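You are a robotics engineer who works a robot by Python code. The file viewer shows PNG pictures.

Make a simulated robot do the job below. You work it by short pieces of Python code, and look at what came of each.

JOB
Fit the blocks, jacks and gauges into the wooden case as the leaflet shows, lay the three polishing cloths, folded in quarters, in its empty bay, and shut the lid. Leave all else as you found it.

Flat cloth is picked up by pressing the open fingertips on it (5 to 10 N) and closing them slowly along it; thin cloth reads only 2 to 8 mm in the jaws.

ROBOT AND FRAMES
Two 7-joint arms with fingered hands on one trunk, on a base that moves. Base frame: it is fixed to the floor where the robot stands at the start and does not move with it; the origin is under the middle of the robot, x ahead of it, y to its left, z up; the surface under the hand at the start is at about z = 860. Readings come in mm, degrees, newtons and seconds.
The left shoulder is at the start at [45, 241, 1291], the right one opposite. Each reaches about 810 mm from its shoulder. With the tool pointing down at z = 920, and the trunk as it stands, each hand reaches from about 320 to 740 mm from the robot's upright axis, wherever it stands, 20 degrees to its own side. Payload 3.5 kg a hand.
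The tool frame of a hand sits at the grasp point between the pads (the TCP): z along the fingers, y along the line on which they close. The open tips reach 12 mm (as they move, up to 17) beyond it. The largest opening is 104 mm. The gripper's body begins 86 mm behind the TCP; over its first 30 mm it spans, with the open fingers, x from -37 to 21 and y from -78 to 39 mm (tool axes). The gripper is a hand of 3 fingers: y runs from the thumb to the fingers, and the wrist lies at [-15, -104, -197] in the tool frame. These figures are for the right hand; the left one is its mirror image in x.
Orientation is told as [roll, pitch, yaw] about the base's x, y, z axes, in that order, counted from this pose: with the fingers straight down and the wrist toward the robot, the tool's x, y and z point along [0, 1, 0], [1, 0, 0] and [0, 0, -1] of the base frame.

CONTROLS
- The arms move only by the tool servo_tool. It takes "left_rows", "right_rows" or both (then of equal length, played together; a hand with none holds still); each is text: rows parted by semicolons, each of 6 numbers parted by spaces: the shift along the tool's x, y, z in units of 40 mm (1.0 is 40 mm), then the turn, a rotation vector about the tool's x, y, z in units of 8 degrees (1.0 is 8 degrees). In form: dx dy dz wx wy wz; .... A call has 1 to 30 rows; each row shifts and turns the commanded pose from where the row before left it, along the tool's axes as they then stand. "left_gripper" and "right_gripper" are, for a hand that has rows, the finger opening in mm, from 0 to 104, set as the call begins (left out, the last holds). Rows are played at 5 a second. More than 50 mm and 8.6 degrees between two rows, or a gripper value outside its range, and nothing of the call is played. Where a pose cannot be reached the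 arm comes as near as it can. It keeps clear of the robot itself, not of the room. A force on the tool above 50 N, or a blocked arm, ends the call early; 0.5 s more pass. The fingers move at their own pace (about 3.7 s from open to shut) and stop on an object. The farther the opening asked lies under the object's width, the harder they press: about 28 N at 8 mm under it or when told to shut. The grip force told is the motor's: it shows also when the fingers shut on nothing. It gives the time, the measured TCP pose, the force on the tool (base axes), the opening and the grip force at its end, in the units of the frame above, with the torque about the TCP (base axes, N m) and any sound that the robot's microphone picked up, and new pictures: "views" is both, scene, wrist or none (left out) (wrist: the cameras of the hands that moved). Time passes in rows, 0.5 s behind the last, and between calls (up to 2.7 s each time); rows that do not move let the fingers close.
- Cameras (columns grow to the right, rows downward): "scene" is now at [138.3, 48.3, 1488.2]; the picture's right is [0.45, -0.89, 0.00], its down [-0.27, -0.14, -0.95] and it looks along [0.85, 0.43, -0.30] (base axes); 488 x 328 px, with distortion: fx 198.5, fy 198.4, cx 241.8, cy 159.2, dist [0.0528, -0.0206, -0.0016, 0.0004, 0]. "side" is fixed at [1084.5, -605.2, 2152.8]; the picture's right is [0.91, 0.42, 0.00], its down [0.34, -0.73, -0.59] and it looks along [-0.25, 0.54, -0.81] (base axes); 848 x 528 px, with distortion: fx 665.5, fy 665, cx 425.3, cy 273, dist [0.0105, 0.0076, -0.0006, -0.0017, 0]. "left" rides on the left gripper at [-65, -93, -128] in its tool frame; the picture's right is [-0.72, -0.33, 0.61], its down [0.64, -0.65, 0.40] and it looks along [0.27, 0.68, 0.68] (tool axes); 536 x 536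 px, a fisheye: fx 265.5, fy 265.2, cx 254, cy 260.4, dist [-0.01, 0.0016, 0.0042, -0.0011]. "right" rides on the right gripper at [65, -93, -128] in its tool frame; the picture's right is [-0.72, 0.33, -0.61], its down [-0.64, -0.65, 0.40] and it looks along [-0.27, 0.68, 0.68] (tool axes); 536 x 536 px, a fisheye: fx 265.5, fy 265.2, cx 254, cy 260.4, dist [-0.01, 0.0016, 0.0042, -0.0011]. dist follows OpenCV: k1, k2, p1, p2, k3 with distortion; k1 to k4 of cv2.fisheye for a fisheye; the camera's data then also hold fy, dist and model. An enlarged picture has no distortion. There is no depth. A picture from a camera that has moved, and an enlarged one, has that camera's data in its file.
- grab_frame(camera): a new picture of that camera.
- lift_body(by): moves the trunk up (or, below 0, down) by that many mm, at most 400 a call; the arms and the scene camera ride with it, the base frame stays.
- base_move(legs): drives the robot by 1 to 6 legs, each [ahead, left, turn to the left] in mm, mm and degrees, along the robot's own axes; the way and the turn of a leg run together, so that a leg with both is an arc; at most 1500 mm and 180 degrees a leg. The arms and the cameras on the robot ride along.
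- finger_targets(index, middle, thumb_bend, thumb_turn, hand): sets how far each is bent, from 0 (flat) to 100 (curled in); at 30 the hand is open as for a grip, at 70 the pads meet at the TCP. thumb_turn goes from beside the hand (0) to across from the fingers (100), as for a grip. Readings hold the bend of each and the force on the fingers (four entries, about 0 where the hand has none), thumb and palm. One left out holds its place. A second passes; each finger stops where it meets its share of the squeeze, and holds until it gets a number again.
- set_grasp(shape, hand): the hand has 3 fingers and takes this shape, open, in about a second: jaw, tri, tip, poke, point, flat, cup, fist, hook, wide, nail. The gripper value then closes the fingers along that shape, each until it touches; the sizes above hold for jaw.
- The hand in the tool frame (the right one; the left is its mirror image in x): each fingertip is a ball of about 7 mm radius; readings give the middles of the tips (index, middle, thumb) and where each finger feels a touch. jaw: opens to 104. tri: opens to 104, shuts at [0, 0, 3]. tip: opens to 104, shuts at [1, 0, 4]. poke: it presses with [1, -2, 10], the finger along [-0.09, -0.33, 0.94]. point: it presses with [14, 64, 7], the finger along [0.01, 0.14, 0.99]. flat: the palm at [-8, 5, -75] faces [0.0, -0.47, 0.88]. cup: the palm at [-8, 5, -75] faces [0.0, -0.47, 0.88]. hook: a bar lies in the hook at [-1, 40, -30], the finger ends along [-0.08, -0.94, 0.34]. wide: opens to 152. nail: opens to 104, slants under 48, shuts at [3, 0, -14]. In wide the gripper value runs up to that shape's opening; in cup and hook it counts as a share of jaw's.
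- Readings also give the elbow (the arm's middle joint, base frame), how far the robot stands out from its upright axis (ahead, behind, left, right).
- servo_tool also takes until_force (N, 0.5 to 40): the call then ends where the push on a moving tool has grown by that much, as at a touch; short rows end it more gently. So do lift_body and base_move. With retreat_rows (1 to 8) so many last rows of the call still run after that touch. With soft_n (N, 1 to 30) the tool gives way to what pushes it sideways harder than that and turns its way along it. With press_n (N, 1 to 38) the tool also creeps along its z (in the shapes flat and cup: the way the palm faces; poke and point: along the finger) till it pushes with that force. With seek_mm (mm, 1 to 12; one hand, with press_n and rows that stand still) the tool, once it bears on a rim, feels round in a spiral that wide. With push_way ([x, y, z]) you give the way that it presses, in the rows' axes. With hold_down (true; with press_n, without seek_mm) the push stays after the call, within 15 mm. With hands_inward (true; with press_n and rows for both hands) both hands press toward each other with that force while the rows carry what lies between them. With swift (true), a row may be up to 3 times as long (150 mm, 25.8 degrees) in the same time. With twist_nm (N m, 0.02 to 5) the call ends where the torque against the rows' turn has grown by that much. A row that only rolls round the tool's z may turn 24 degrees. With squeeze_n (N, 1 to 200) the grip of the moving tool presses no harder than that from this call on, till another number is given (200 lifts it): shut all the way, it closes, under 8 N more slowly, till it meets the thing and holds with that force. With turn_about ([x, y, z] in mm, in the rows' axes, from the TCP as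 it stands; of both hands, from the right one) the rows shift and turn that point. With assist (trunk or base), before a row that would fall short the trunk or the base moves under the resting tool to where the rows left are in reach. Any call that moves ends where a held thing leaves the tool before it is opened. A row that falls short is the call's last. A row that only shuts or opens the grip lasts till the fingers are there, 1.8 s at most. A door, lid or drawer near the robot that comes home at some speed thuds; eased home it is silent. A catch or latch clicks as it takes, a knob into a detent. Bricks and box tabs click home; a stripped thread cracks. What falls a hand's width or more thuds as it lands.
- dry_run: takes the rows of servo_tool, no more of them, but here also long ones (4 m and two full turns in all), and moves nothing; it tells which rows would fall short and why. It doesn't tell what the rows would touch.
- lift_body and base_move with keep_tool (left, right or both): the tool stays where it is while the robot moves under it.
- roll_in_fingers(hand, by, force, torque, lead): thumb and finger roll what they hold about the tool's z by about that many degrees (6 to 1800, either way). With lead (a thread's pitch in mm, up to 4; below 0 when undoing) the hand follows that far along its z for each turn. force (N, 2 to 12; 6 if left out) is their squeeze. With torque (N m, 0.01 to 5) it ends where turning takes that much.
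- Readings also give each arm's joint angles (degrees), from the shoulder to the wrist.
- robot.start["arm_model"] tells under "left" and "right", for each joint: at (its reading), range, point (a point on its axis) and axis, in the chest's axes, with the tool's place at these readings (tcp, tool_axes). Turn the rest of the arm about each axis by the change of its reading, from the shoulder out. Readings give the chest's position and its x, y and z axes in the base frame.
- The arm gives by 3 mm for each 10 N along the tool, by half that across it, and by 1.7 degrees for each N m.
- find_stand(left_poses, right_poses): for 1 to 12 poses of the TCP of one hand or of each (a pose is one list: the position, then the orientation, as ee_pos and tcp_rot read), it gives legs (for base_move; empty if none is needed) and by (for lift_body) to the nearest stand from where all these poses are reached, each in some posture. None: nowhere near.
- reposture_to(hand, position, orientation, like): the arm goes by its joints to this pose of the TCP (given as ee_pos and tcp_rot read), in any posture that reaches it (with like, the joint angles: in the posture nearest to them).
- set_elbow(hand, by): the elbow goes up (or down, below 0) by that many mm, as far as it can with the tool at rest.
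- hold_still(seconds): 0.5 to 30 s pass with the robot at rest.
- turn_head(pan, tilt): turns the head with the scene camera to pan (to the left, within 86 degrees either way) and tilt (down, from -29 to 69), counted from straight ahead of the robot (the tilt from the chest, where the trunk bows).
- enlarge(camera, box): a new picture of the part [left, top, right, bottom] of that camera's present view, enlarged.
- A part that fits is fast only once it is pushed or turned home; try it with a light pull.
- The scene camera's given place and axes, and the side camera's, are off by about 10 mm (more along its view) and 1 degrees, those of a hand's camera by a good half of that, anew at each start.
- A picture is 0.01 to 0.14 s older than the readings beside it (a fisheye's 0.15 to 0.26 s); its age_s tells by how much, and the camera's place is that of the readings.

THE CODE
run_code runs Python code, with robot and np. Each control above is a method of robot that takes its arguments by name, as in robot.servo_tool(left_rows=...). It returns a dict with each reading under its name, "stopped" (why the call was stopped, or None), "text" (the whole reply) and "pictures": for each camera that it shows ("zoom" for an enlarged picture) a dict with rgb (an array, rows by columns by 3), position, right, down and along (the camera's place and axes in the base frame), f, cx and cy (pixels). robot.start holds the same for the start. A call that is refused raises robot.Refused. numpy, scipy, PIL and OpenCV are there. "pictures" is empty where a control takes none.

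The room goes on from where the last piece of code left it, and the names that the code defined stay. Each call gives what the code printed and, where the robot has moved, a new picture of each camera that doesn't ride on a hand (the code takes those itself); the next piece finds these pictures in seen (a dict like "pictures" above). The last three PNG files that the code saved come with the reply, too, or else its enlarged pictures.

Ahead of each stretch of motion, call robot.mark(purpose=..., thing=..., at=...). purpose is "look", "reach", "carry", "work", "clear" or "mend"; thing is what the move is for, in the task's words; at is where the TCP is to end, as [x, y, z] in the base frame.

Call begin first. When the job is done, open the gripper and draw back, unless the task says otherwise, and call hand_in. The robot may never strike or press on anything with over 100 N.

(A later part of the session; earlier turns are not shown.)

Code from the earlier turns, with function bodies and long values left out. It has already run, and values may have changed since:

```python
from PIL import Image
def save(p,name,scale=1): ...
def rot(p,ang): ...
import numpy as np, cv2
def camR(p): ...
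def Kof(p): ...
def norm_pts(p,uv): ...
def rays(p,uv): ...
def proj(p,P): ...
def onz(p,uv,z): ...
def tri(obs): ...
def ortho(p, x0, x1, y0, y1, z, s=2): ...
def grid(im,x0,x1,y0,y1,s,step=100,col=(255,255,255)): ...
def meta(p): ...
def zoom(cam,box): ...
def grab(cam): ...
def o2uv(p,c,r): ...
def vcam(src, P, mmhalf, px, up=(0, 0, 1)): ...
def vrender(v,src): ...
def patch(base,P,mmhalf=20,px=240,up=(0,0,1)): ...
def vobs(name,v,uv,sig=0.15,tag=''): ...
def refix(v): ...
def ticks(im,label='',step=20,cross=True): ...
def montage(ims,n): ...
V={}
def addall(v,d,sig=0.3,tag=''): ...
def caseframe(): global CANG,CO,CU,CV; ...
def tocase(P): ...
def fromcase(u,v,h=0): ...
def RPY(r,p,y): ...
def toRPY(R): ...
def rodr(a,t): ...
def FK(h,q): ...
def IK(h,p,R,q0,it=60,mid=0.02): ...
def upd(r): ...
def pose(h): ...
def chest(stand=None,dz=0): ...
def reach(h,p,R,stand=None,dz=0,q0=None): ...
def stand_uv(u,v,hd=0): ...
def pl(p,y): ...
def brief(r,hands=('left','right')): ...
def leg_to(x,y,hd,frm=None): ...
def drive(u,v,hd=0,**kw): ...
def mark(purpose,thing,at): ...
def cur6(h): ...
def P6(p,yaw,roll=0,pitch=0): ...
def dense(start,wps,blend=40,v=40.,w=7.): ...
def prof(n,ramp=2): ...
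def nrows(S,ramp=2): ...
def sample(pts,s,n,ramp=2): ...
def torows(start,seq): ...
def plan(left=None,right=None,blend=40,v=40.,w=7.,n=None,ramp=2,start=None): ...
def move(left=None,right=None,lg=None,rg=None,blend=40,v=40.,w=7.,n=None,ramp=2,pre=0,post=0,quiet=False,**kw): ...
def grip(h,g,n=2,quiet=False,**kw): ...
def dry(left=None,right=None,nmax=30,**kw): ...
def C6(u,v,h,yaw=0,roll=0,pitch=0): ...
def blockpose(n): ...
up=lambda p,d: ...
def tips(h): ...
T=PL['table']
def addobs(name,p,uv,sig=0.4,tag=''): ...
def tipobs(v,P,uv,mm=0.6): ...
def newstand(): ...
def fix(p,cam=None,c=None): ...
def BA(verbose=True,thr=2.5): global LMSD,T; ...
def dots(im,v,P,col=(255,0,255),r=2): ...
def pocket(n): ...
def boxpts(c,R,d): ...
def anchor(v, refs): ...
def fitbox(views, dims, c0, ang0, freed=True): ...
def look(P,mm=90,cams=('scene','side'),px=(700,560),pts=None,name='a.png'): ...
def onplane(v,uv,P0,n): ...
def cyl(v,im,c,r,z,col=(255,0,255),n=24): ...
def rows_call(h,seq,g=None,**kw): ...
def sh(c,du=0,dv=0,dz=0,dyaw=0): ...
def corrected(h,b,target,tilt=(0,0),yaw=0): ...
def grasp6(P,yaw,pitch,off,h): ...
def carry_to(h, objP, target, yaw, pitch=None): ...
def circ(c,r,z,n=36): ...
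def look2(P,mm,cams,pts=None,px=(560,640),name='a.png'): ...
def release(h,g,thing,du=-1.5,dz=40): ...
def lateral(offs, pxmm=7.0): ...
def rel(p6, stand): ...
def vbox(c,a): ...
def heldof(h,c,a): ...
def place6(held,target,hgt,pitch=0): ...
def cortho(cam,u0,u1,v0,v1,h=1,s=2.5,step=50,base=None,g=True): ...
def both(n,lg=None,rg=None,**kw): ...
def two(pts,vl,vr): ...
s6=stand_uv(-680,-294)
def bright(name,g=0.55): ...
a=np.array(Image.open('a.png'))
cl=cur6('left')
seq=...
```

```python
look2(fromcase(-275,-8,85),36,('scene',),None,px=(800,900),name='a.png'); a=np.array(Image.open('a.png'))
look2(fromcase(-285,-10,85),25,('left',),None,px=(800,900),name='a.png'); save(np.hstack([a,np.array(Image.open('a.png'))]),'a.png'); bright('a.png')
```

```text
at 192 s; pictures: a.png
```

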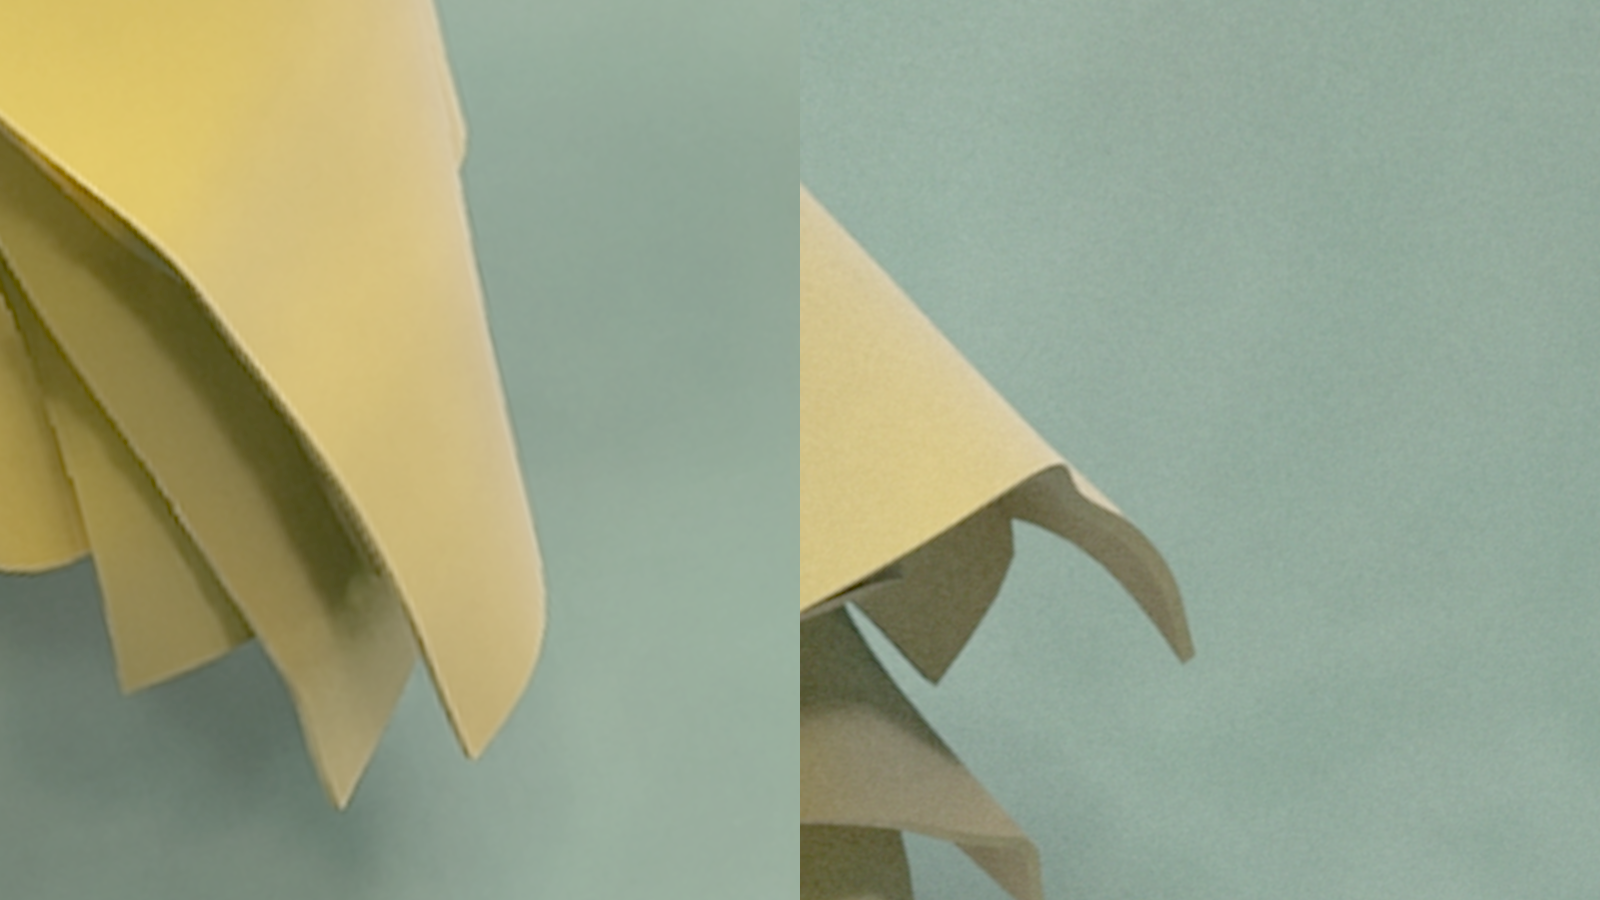

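```python
vl,vc=V['l'],V['c']
for n,(a,b) in dict(outerR=((388,662),(473,760)),lip=((100,578),(175,275))).items():
    X,e=tri([(vl,a),(vc,b)]); print(n,tocase(X),e)
for hh in (45,55,65,80,100): 
    X=onz(vl,(137,685),T+hh)[0]; print(hh,tocase(X),proj(vc,X))
look2(fromcase(-250,-8,70),70,('right','side'),[onz(vl,(137,685),T+hh)[0] for hh in (45,55,65,80)],px=(700,700),name='a.png'); bright('a.png',0.7)
```

```text
outerR [-283.6  -14.    42.7] [0.2, 0.2]
lip [-271.    11.3  108.9] [0.4, 0.4]
45 [-266.    -8.9   45. ] [[397.8 599.7]]
55 [-267.3   -4.7   55. ] [[356.  559.9]]
65 [-268.6   -0.5   65. ] [[312.7 518.5]]
80 [-270.5    5.7   80. ] [[244.4 453.4]]
100 [-273.1   14.   100. ] [[146.8 360.3]]
at 192 s; pictures: a.png
```

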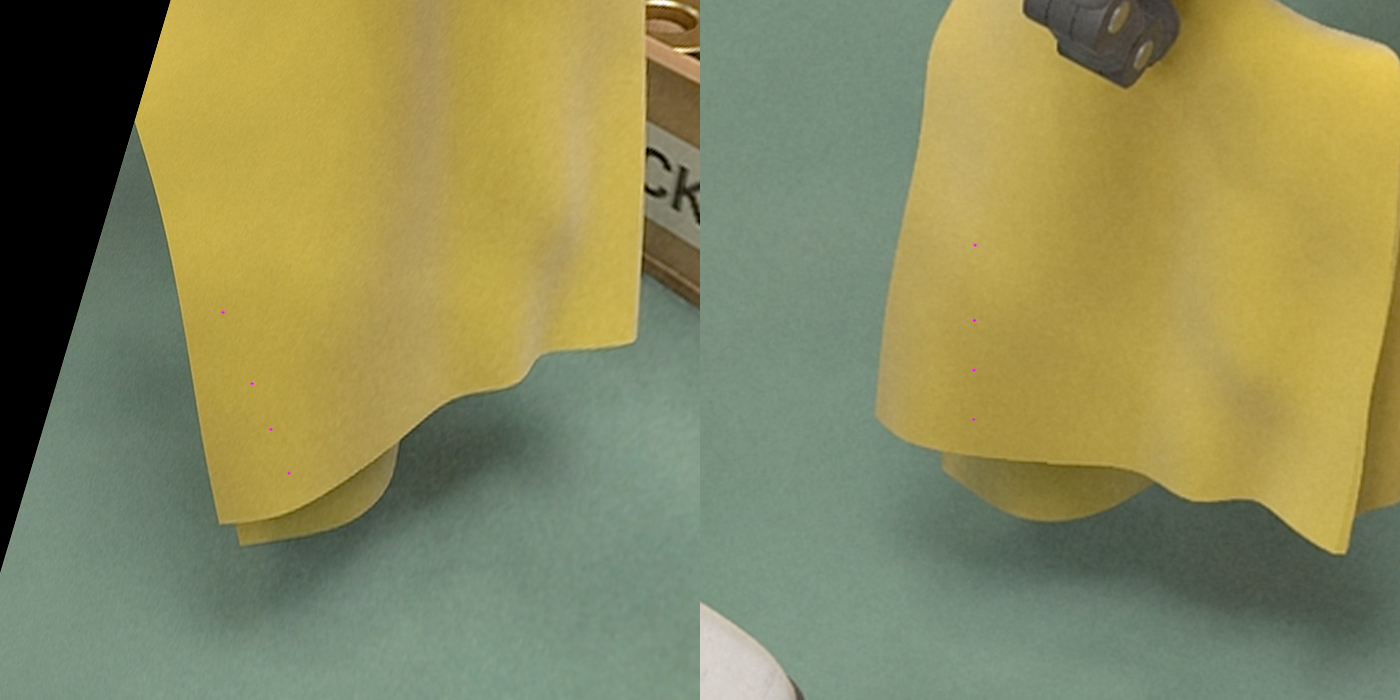

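```python
pre=C6(-190,-178,172,0)
mark('carry','yellow cloth',C6(38,-178,25)[:3])
r=move(left=[rel(pre,s6)],v=30,w=6)
r=drive(-680,-294); newstand()
pts=[(-120,165,0),(-50,135,0),(-2,75,-2),(26,36,-4),(39,26,-5)]
r=dry(left=[C6(u,-178,h,0,0,p) for u,h,p in pts])
look2(fromcase(-190,-172,100),130,('side','scene'),None,px=(600,600),name='a.png')
save(cortho('scene',-120,130,-290,-50,h=68,s=2.5),'b.png')
```

```text
rows 18 t=196.1 stopped=None base=[105.6, 367.2, 8.6]
 left pos [572.8, 555.6, 1033.2] uvh [-195.4  109.9  172.3] rot [0.0, -0.3, 8.7] F [-0.7, -0.1, -0.2] T [0.02, -0.11, 0.0] gap 0.0 grip 28.5 elbow [364.0, 815.0, 1217.0] q [101.9, 37.8, -88.2, 120.7, 58.2, -87.4, 83.1]
  left joints allow a turn about the tool's z of: [220.0, -130.0]
t=198.4 stopped=None base=[156.9, 82.3, 9.1]
 left pos [624.0, 271.6, 1033.1] uvh [-189.  -178.6  172.2] rot [0.1, -0.3, 9.0] F [-0.9, 0.6, -1.0] T [-0.09, -0.19, -0.06] gap 0.0 grip 27.8 elbow [413.0, 530.0, 1217.0] q [101.9, 37.7, -88.2, 120.6, 58.2, -87.4, 83.1]
 right pos [607.6, -60.0, 960.6] uvh [-256.8 -503.6   99.7] rot [0.2, 0.2, 9.5] F [-0.3, 0.2, -0.2] T [-0.02, -0.06, -0.01] gap 46.5 grip 0.0 elbow [468.0, -368.0, 1177.0] q [91.3, 61.9, -92.8, 140.0, -134.8, 80.3, -97.7]
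 stand uv [-679.8 -292.9] 0.15070466758157863
left waypoints at rows [7, 14, 22, 27, 31]
every row is in reach
left fingertips at the last pose, as now bent (base frame): [[850.0, 301.0, 884.0], [852.0, 315.0, 884.0], [841.0, 310.0, 882.0]]
at 199 s; pictures: scene, side, a.png, b.png
```

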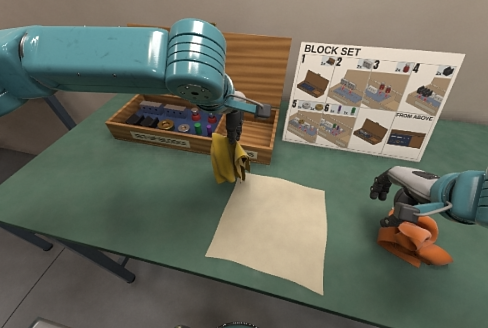

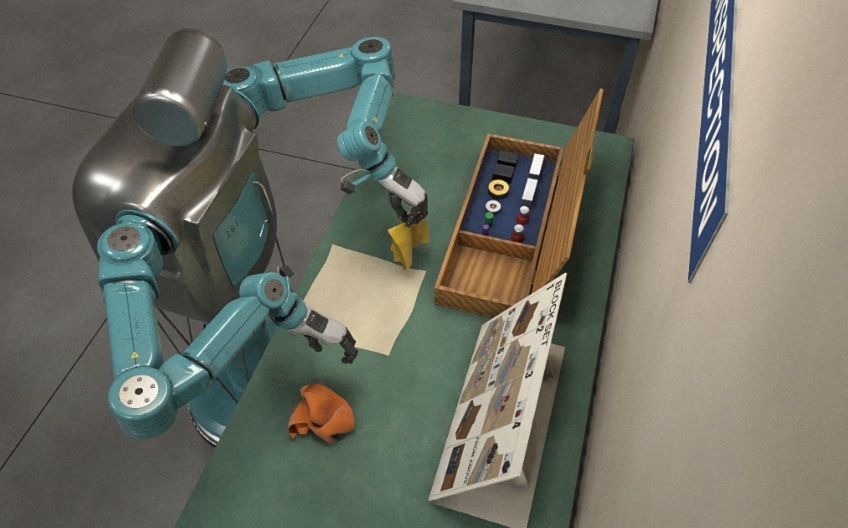

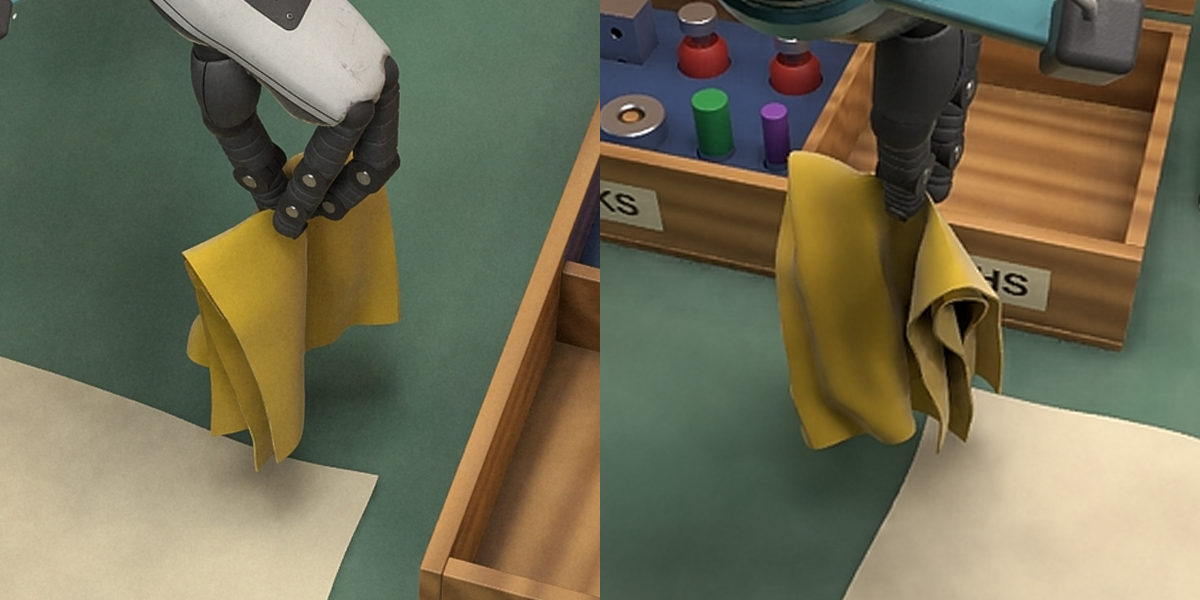

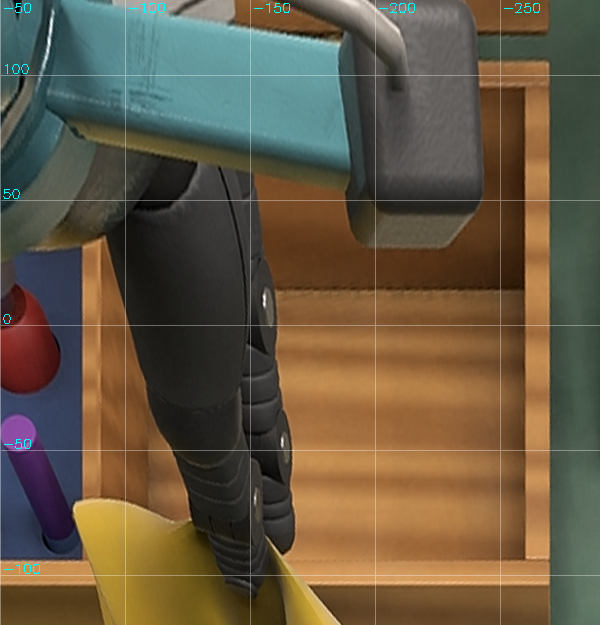

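```python
r=move(left=[C6(u,-180,h,0,0,p) for u,h,p in pts[:3]],v=18,blend=20)
look2(fromcase(-50,-176,60),110,('side','scene','left'),None,px=(560,520),name='a.png')
```

```text
rows 15 t=205.4 stopped=None base=[157.0, 81.8, 9.1]
 left pos [808.5, 299.6, 935.7] uvh [  -2.4 -179.6   74.8] rot [0.2, -1.9, 8.9] F [0.4, -0.3, 0.6] T [0.03, 0.09, 0.01] gap 0.0 grip 27.9 elbow [463.1, 447.0, 1162.0] q [90.8, 19.4, -91.8, 67.0, 53.0, -59.8, 58.3]
  left joints allow a turn about the tool's z of: [60.0, -60.0]
at 206 s; pictures: scene, side, a.png
```

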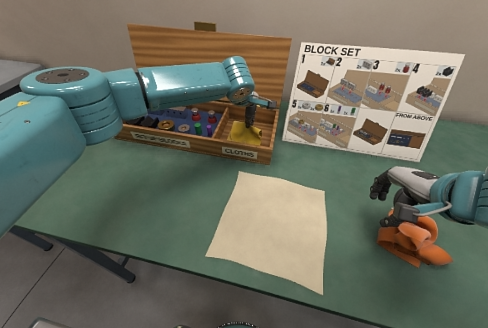

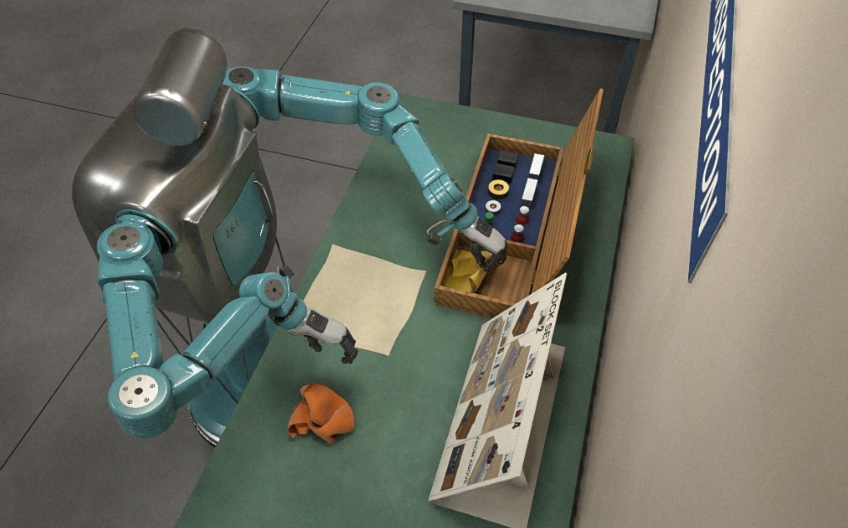

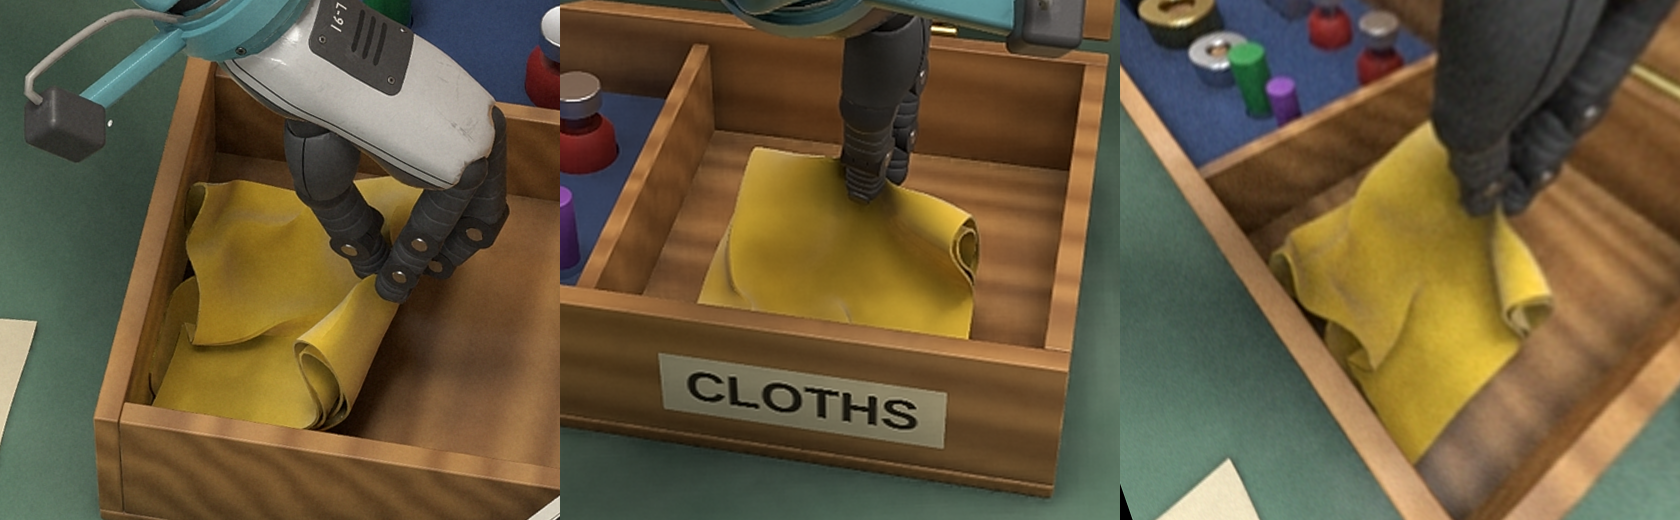

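```python
r=move(left=[C6(26,-180,44,16,0,-3),C6(42,-180,27,26,0,-3)],v=12,w=5,blend=12)
look2(fromcase(-10,-176,20),110,('side','scene','left'),None,px=(560,520),name='a.png')
```

```text
rows 8 t=207.6 stopped=None base=[157.0, 81.8, 9.1]
 left pos [852.0, 304.9, 888.4] uvh [  41.4 -181.2   27.5] rot [-0.1, -3.2, 35.0] F [-1.2, -0.5, 1.9] T [0.02, -0.05, -0.02] gap 0.0 grip 28.1 elbow [483.0, 318.0, 1135.0] q [85.4, -5.6, -90.9, 23.0, 47.0, -59.3, 69.2]
  left joints allow a turn about the tool's z of: [50.0, 0.0]
at 208 s; pictures: scene, side, a.png
```

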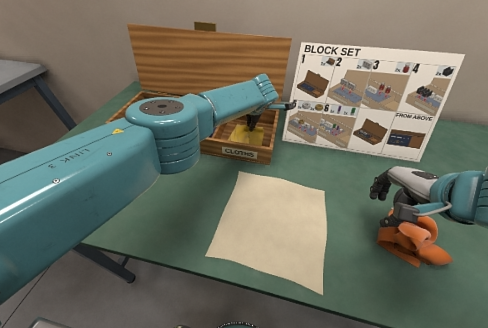

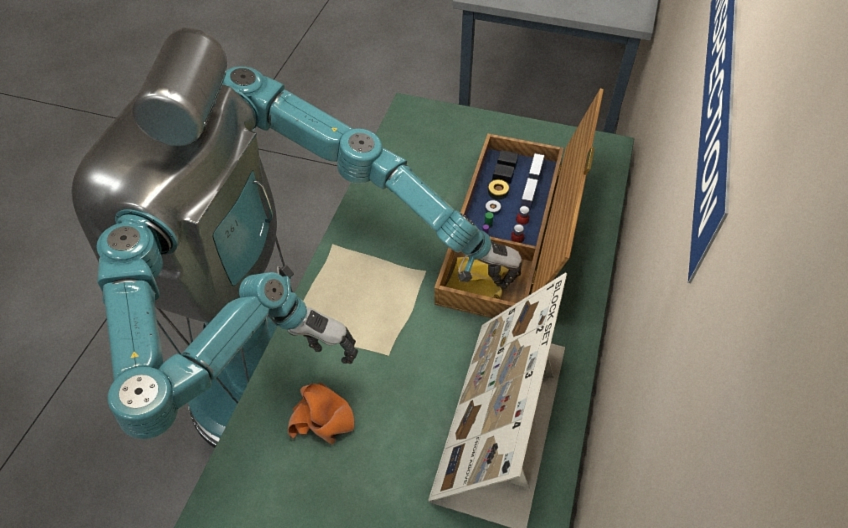

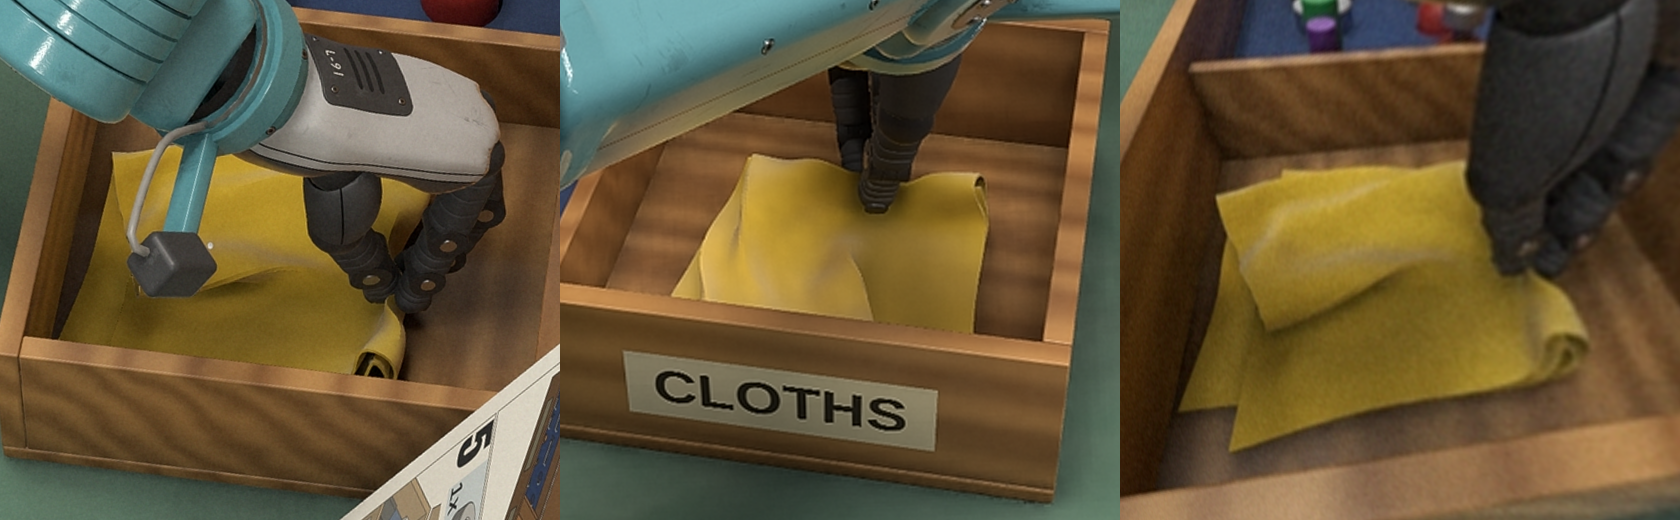

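```python
cl=cur6('left'); mark('clear','yellow cloth',C6(-30,-176,125)[:3])
r=move(left=[sh(cl,2,0,10),sh(cl,0,0,50),C6(-40,-176,125,10,0,-2)],lg=32,pre=4,v=24,blend=10)
look2(fromcase(-10,-176,15),110,('side','left'),None,px=(700,600),name='a.png')
save(cortho('side',-110,110,-280,-70,h=14,s=3),'b.png')
```

```text
rows 13 t=211.2 stopped=None base=[157.0, 81.8, 9.1]
 left pos [771.1, 298.4, 985.2] uvh [ -39.5 -175.   124.3] rot [-0.4, -2.0, 19.1] F [-0.6, 0.1, -0.4] T [0.0, -0.12, -0.02] gap 32.2 grip 0.1 elbow [456.0, 468.0, 1185.0] q [95.3, 23.6, -89.8, 81.6, 51.0, -75.2, 73.4]
  left joints allow a turn about the tool's z of: [90.0, -70.0]
at 211 s; pictures: scene, side, a.png, b.png
```

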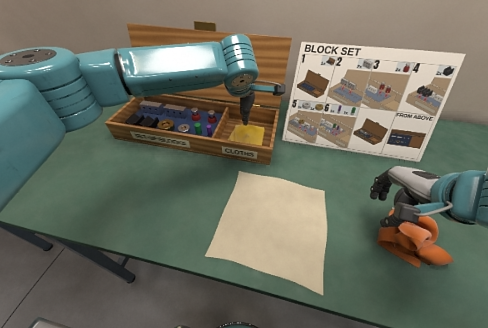

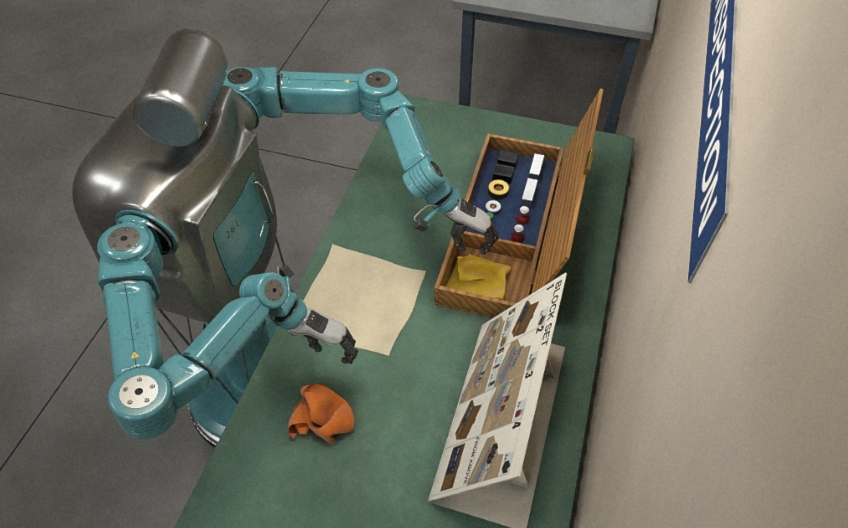

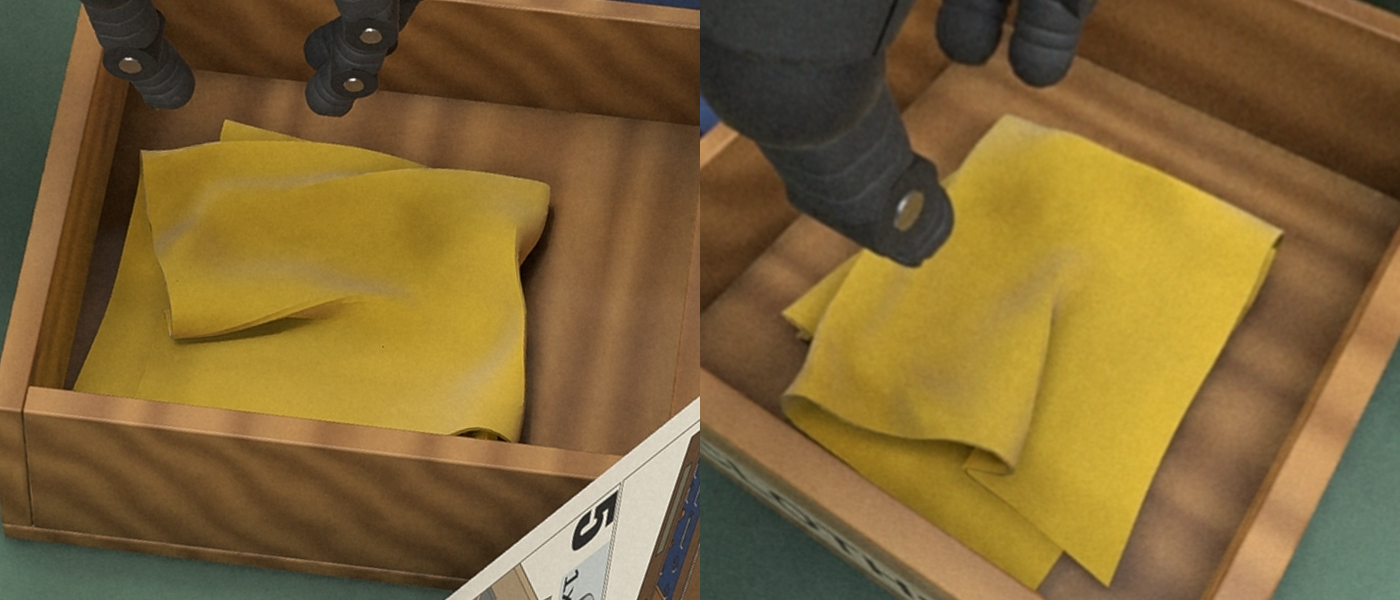

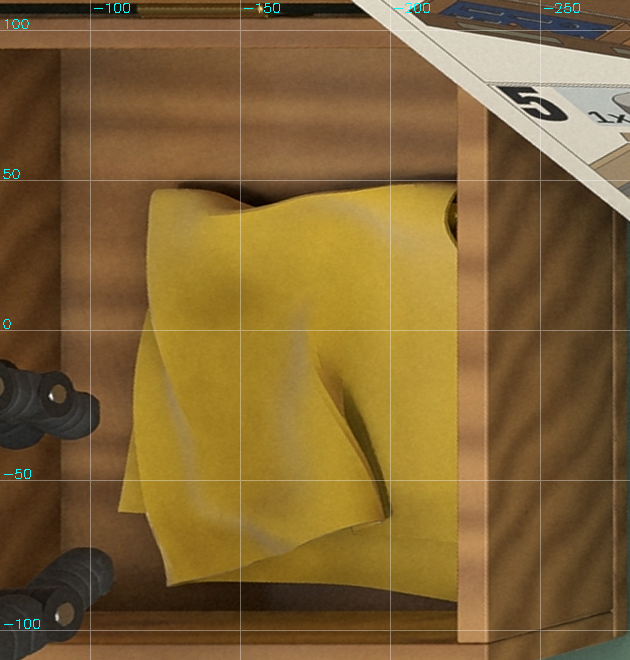

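```python
save(cortho('scene',-440,-120,-460,-130,s=2),'a.png')
def pair(cu,cv,ang,half,h,pitch=0):
    a=np.radians(ang); du,dv=-np.sin(a)*half,np.cos(a)*half
    return C6(cu+du,cv+dv,h,ang,0,pitch),C6(cu-du,cv-dv,h,ang,0,pitch)
def pairs(L): 
    P=[pair(*a) for a in L]; return dict(left=[p[0] for p in P],right=[p[1] for p in P])
cu,cv=-281,-296
seq=[(cu,cv,-3.6,100,70),(cu,cv,-3.6,100,12),(cu,cv,-3.6,100,70,5),(-335,cv,0,100,138,15),(-325,cv,0,100,115,15),(-275,cv,0,100,96,15),(-228,cv,0,100,55,14),(-196,cv,0,100,22,12),(-182,cv,0,100,16,12)]
r=dry(**pairs(seq),nmax=28)
```

```text
left waypoints at rows [8, 10, 13, 17, 18, 21, 24, 26, 29]
right waypoints at rows [5, 8, 11, 15, 17, 20, 23, 26, 29]
every row is in reach
left fingertips at the last pose, as now bent (base frame): [[656.0, 254.0, 868.0], [654.0, 271.0, 868.0], [610.0, 253.0, 879.0]]
right fingertips at the last pose, as now bent (base frame): [[692.0, 69.0, 867.0], [695.0, 52.0, 867.0], [634.0, 54.0, 881.0]]
at 211 s; pictures: scene, side, a.png
```

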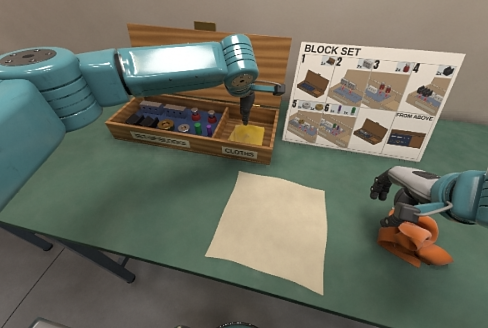

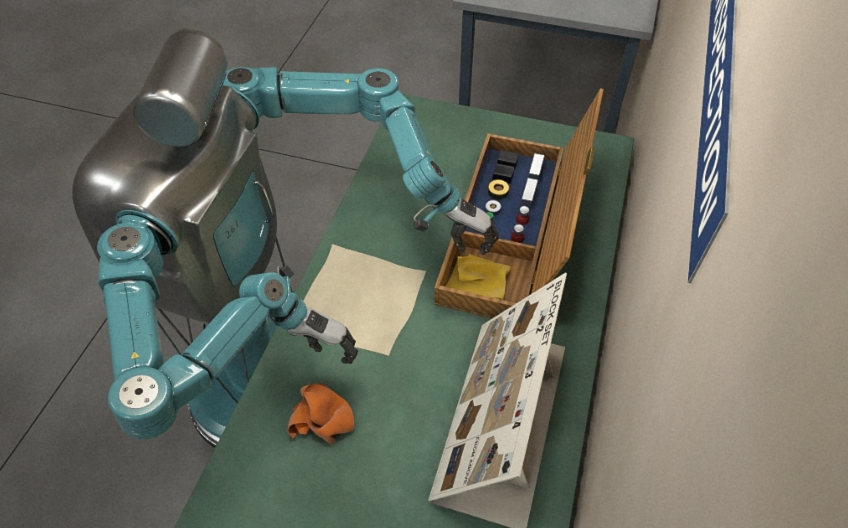

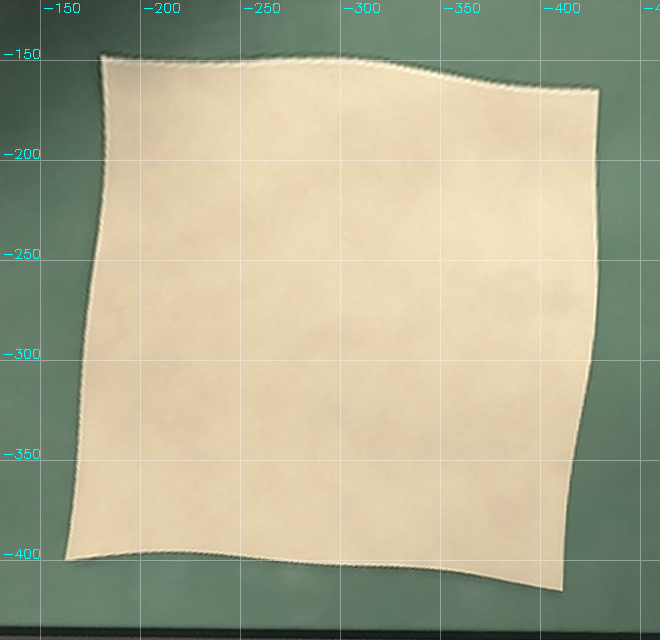

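```python
cu,cv,an=-285,-298.5,-4
pl_,pr_=pair(cu,cv,an,101,15); cl=cur6('left')
mark('reach','cream cloth',pr_[:3])
r=move(left=[sh(up(pl_,105),70,0),up(pl_,50),pl_],right=[up(pr_,75),up(pr_,45),pr_],lg=34,rg=34,blend=[40,25],v=38)
r=both(3,press_n=7)
mark('work','cream cloth',pr_[:3])
r=both(8,0,0,press_n=7)
r=move(**pairs([(cu,cv,an,100.5,85,5),(cu-15,cv,-2,100.5,135,12),(-335,cv,0,100.5,140,15)]),v=20,blend=20)
look2(fromcase(-335,cv,75),170,('side','scene'),None,px=(800,600),name='a.png')
```

```text
rows 11 t=213.7 stopped=None base=[157.0, 81.8, 9.1]
 left pos [538.7, 239.1, 876.7] uvh [-278.3 -197.4   15.8] rot [0.1, 0.0, 5.0] F [-0.5, 0.5, 1.1] T [-0.04, 0.01, -0.02] gap 33.8 grip 0.0 elbow [411.0, 519.0, 1123.0] q [82.9, 35.4, -103.6, 132.3, 29.2, -87.3, 99.2]
 right pos [556.1, 38.1, 876.0] uvh [-292.4 -398.7   15.1] rot [0.2, 0.1, 4.9] F [-0.1, 0.7, -0.1] T [-0.09, -0.02, -0.03] gap 35.0 grip 0.0 elbow [534.0, -252.0, 1110.0] q [80.0, 34.6, -102.3, 134.8, -151.4, 95.9, -73.0]
  left joints allow a turn about the tool's z of: [70.0, -80.0]
  right joints allow a turn about the tool's z of: [280.0, -80.0]
t=214.8 stopped=None base=[157.0, 81.8, 9.1]
 left pos [539.2, 239.2, 872.6] uvh [-277.8 -197.4   11.7] rot [0.1, -0.3, 5.0] F [-0.5, 1.8, 6.1] T [-0.14, -0.18, -0.07] gap 34.0 grip 0.0 elbow [410.0, 519.0, 1120.0] q [82.2, 35.4, -104.0, 131.8, 28.1, -87.0, 99.3]
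 right pos [556.7, 38.3, 872.4] uvh [-291.7 -398.6   11.5] rot [0.3, -0.1, 4.9] F [-0.6, -0.2, 8.1] T [-0.12, 0.05, -0.05] gap 33.8 grip 0.0 elbow [533.0, -252.0, 1109.0] q [79.6, 34.5, -102.7, 134.2, -152.2, 95.4, -72.9]
  left_mean force: [-0.22, 0.98, 2.55]
  right_mean force: [-0.3, 0.21, 4.12]
  left joints allow a turn about the tool's z of: [70.0, -80.0]
  right joints allow a turn about the tool's z of: [280.0, -80.0]
  ff [0.0, 0.0, 0.0, 0.0, 0.0, 0.1] [0.0, 0.1, 0.0, 0.0, 0.1, 0.0]
t=218.6 stopped=None base=[157.0, 81.8, 9.1]
 left pos [538.9, 238.7, 873.1] uvh [-278.1 -197.8   12.2] rot [-0.1, -0.1, 5.0] F [1.0, -2.5, 5.4] T [0.04, 0.02, 0.08] gap 0.0 grip 28.5 elbow [410.0, 519.0, 1120.0] q [82.2, 35.5, -103.7, 131.9, 28.3, -86.9, 99.1]
 right pos [556.1, 38.9, 872.7] uvh [-292.2 -397.9   11.8] rot [0.2, 0.0, 5.1] F [-1.8, 3.5, 7.1] T [-0.08, 0.0, -0.05] gap 0.0 grip 28.0 elbow [534.0, -251.0, 1109.0] q [79.7, 34.4, -102.7, 134.3, -152.1, 95.6, -73.0]
  left_mean force: [-0.17, -2.14, 6.75]
  right_mean force: [-1.33, 3.02, 6.37]
  left joints allow a turn about the tool's z of: [70.0, -80.0]
  right joints allow a turn about the tool's z of: [280.0, -80.0]
  ff [0.1, 0.1, 0.1, 0.1, 0.0, 0.0] [0.1, 0.0, 0.1, 0.0, 0.0, 0.0]
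rows 11 t=221.2 stopped=None base=[157.0, 81.8, 9.1]
 left pos [483.6, 229.8, 997.9] uvh [-334.2 -198.   137. ] rot [0.0, 15.2, 8.7] F [1.0, -0.9, -0.1] T [-0.3, 0.06, -0.07] gap 0.0 grip 27.8 elbow [425.0, 516.0, 1195.0] q [96.6, 34.4, -84.4, 137.8, 71.7, -98.5, 100.6]
 right pos [514.0, 30.4, 998.2] uvh [-335.1 -399.7  137.3] rot [-0.2, 14.7, 8.7] F [0.3, 4.3, 0.3] T [-0.19, 0.15, -0.07] gap 0.0 grip 27.6 elbow [545.0, -258.0, 1183.0] q [93.7, 36.3, -81.5, 139.6, -109.3, 101.3, -79.8]
  left joints allow a turn about the tool's z of: [250.0, -120.0]
  right joints allow a turn about the tool's z of: [290.0, -70.0]
at 221 s; pictures: scene, side, a.png
```

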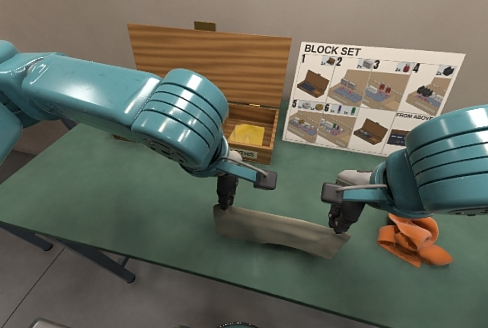

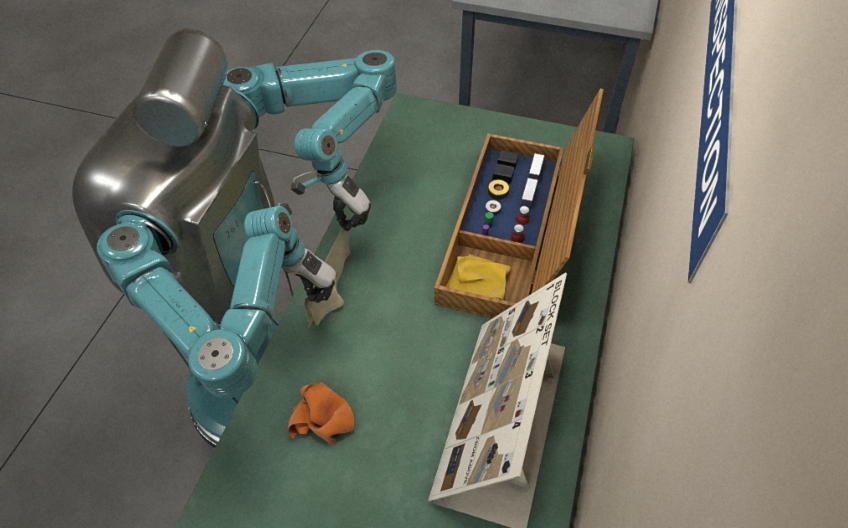

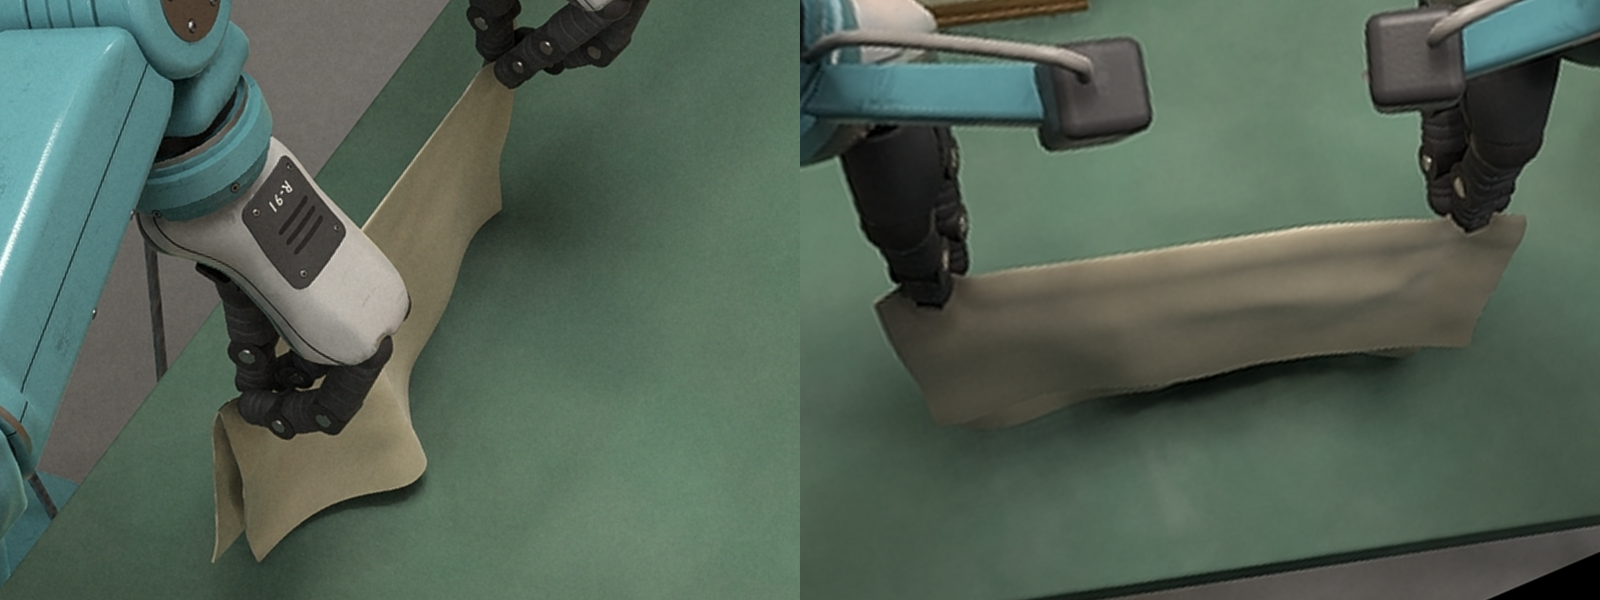

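```python
mark('work','cream cloth',C6(-182,cv-100,16)[:3])
r=move(**pairs([(-322,cv,0,100,122,15),(-262,cv,0,100,100,15)]),v=13,blend=15)
look2(fromcase(-290,cv,50),170,('side','scene'),None,px=(800,600),name='a.png')
```

```text
rows 9 t=223.8 stopped=None base=[157.0, 81.8, 9.1]
 left pos [555.2, 240.9, 959.9] uvh [-261.7 -198.2   99. ] rot [0.2, 15.1, 9.0] F [0.4, -0.4, -0.9] T [-0.19, -0.04, -0.05] gap 0.0 grip 28.1 elbow [425.0, 516.0, 1176.0] q [93.3, 34.4, -89.1, 123.0, 64.3, -90.2, 88.2]
 right pos [586.3, 43.2, 959.7] uvh [-261.7 -398.3   98.8] rot [-0.1, 15.2, 8.9] F [0.1, 2.9, -0.1] T [-0.19, 0.05, -0.05] gap 0.0 grip 28.0 elbow [543.0, -258.0, 1163.0] q [89.8, 36.3, -85.3, 124.1, -117.0, 92.5, -93.6]
  left joints allow a turn about the tool's z of: [230.0, -130.0]
  right joints allow a turn about the tool's z of: [300.0, -60.0]
at 224 s; pictures: scene, side, a.png
```

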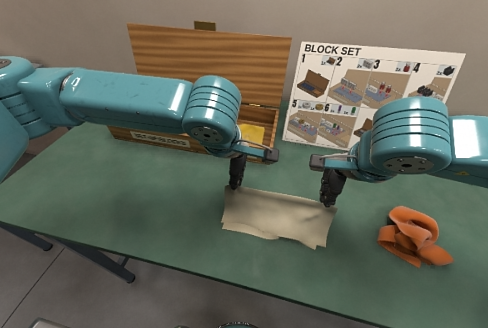

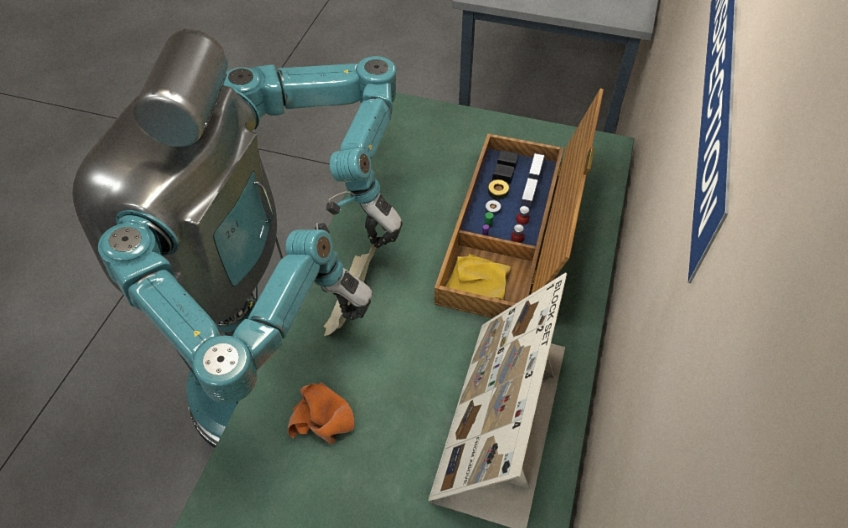

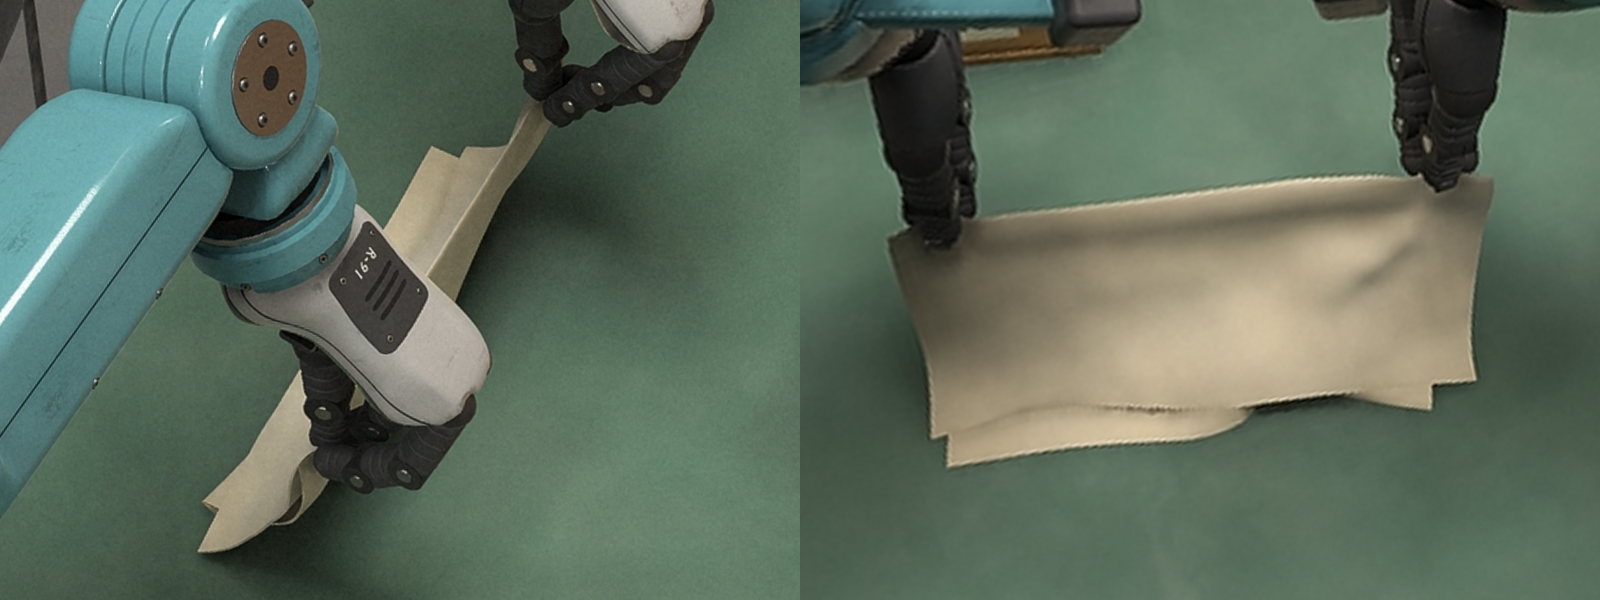

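```python
r=move(**pairs([(-222,cv,0,100,60,14),(-194,cv,0,100,24,12),(-182,cv,0,100,15,12)]),v=14,blend=15)
cl=cur6('left');cr=cur6('right')
mark('clear','cream cloth',up(cr,70)[:3])
r=move(left=[sh(cl,3,0,8),C6(-200,cv+95,75,-15,0,5)],right=[sh(cr,3,0,8),C6(-225,cv-150,85,0,0,5)],lg=34,rg=34,pre=4,v=24,blend=10)
save(cortho('scene',-350,-130,-460,-130,h=3,s=3),'a.png')
look2(fromcase(-245,cv,10),160,('side',),None,px=(800,600),name='b.png')
```

```text
rows 11 t=226.5 stopped=None base=[157.0, 81.8, 9.1]
 left pos [633.8, 253.1, 876.3] uvh [-182.2 -198.4   15.4] rot [0.1, 12.1, 9.0] F [-0.2, -0.8, 0.5] T [-0.06, -0.05, -0.02] gap 0.0 grip 28.4 elbow [432.0, 496.0, 1137.0] q [85.7, 30.1, -95.0, 103.4, 52.5, -76.2, 79.3]
 right pos [664.4, 55.9, 875.5] uvh [-182.6 -397.9   14.6] rot [0.0, 12.3, 8.8] F [-0.4, 1.9, 0.2] T [-0.09, 0.0, -0.02] gap 0.0 grip 27.6 elbow [543.0, -238.0, 1125.0] q [82.4, 32.1, -91.0, 104.4, -129.0, 78.1, -102.8]
  left joints allow a turn about the tool's z of: [140.0, -120.0]
  right joints allow a turn about the tool's z of: [120.0, -50.0]
rows 11 t=230.0 stopped=None base=[157.0, 81.8, 9.1]
 left pos [616.9, 246.0, 936.5] uvh [-200.  -202.8   75.6] rot [0.2, 4.9, -6.2] F [-0.5, 1.1, -0.5] T [-0.14, -0.1, -0.07] gap 34.8 grip 0.1 elbow [416.0, 524.0, 1163.0] q [90.5, 36.4, -92.5, 116.6, 51.7, -74.3, 70.3]
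 right pos [630.4, -1.6, 946.0] uvh [-225.1 -449.5   85.1] rot [0.2, 4.9, 9.0] F [0.5, 0.9, -0.1] T [-0.11, 0.09, -0.04] gap 34.5 grip 0.1 elbow [516.0, -309.0, 1157.0] q [87.5, 47.1, -88.2, 127.4, -130.6, 84.6, -97.8]
  left joints allow a turn about the tool's z of: [200.0, -140.0]
  right joints allow a turn about the tool's z of: [300.0, -50.0]
at 230 s; pictures: scene, side, a.png, b.png
```

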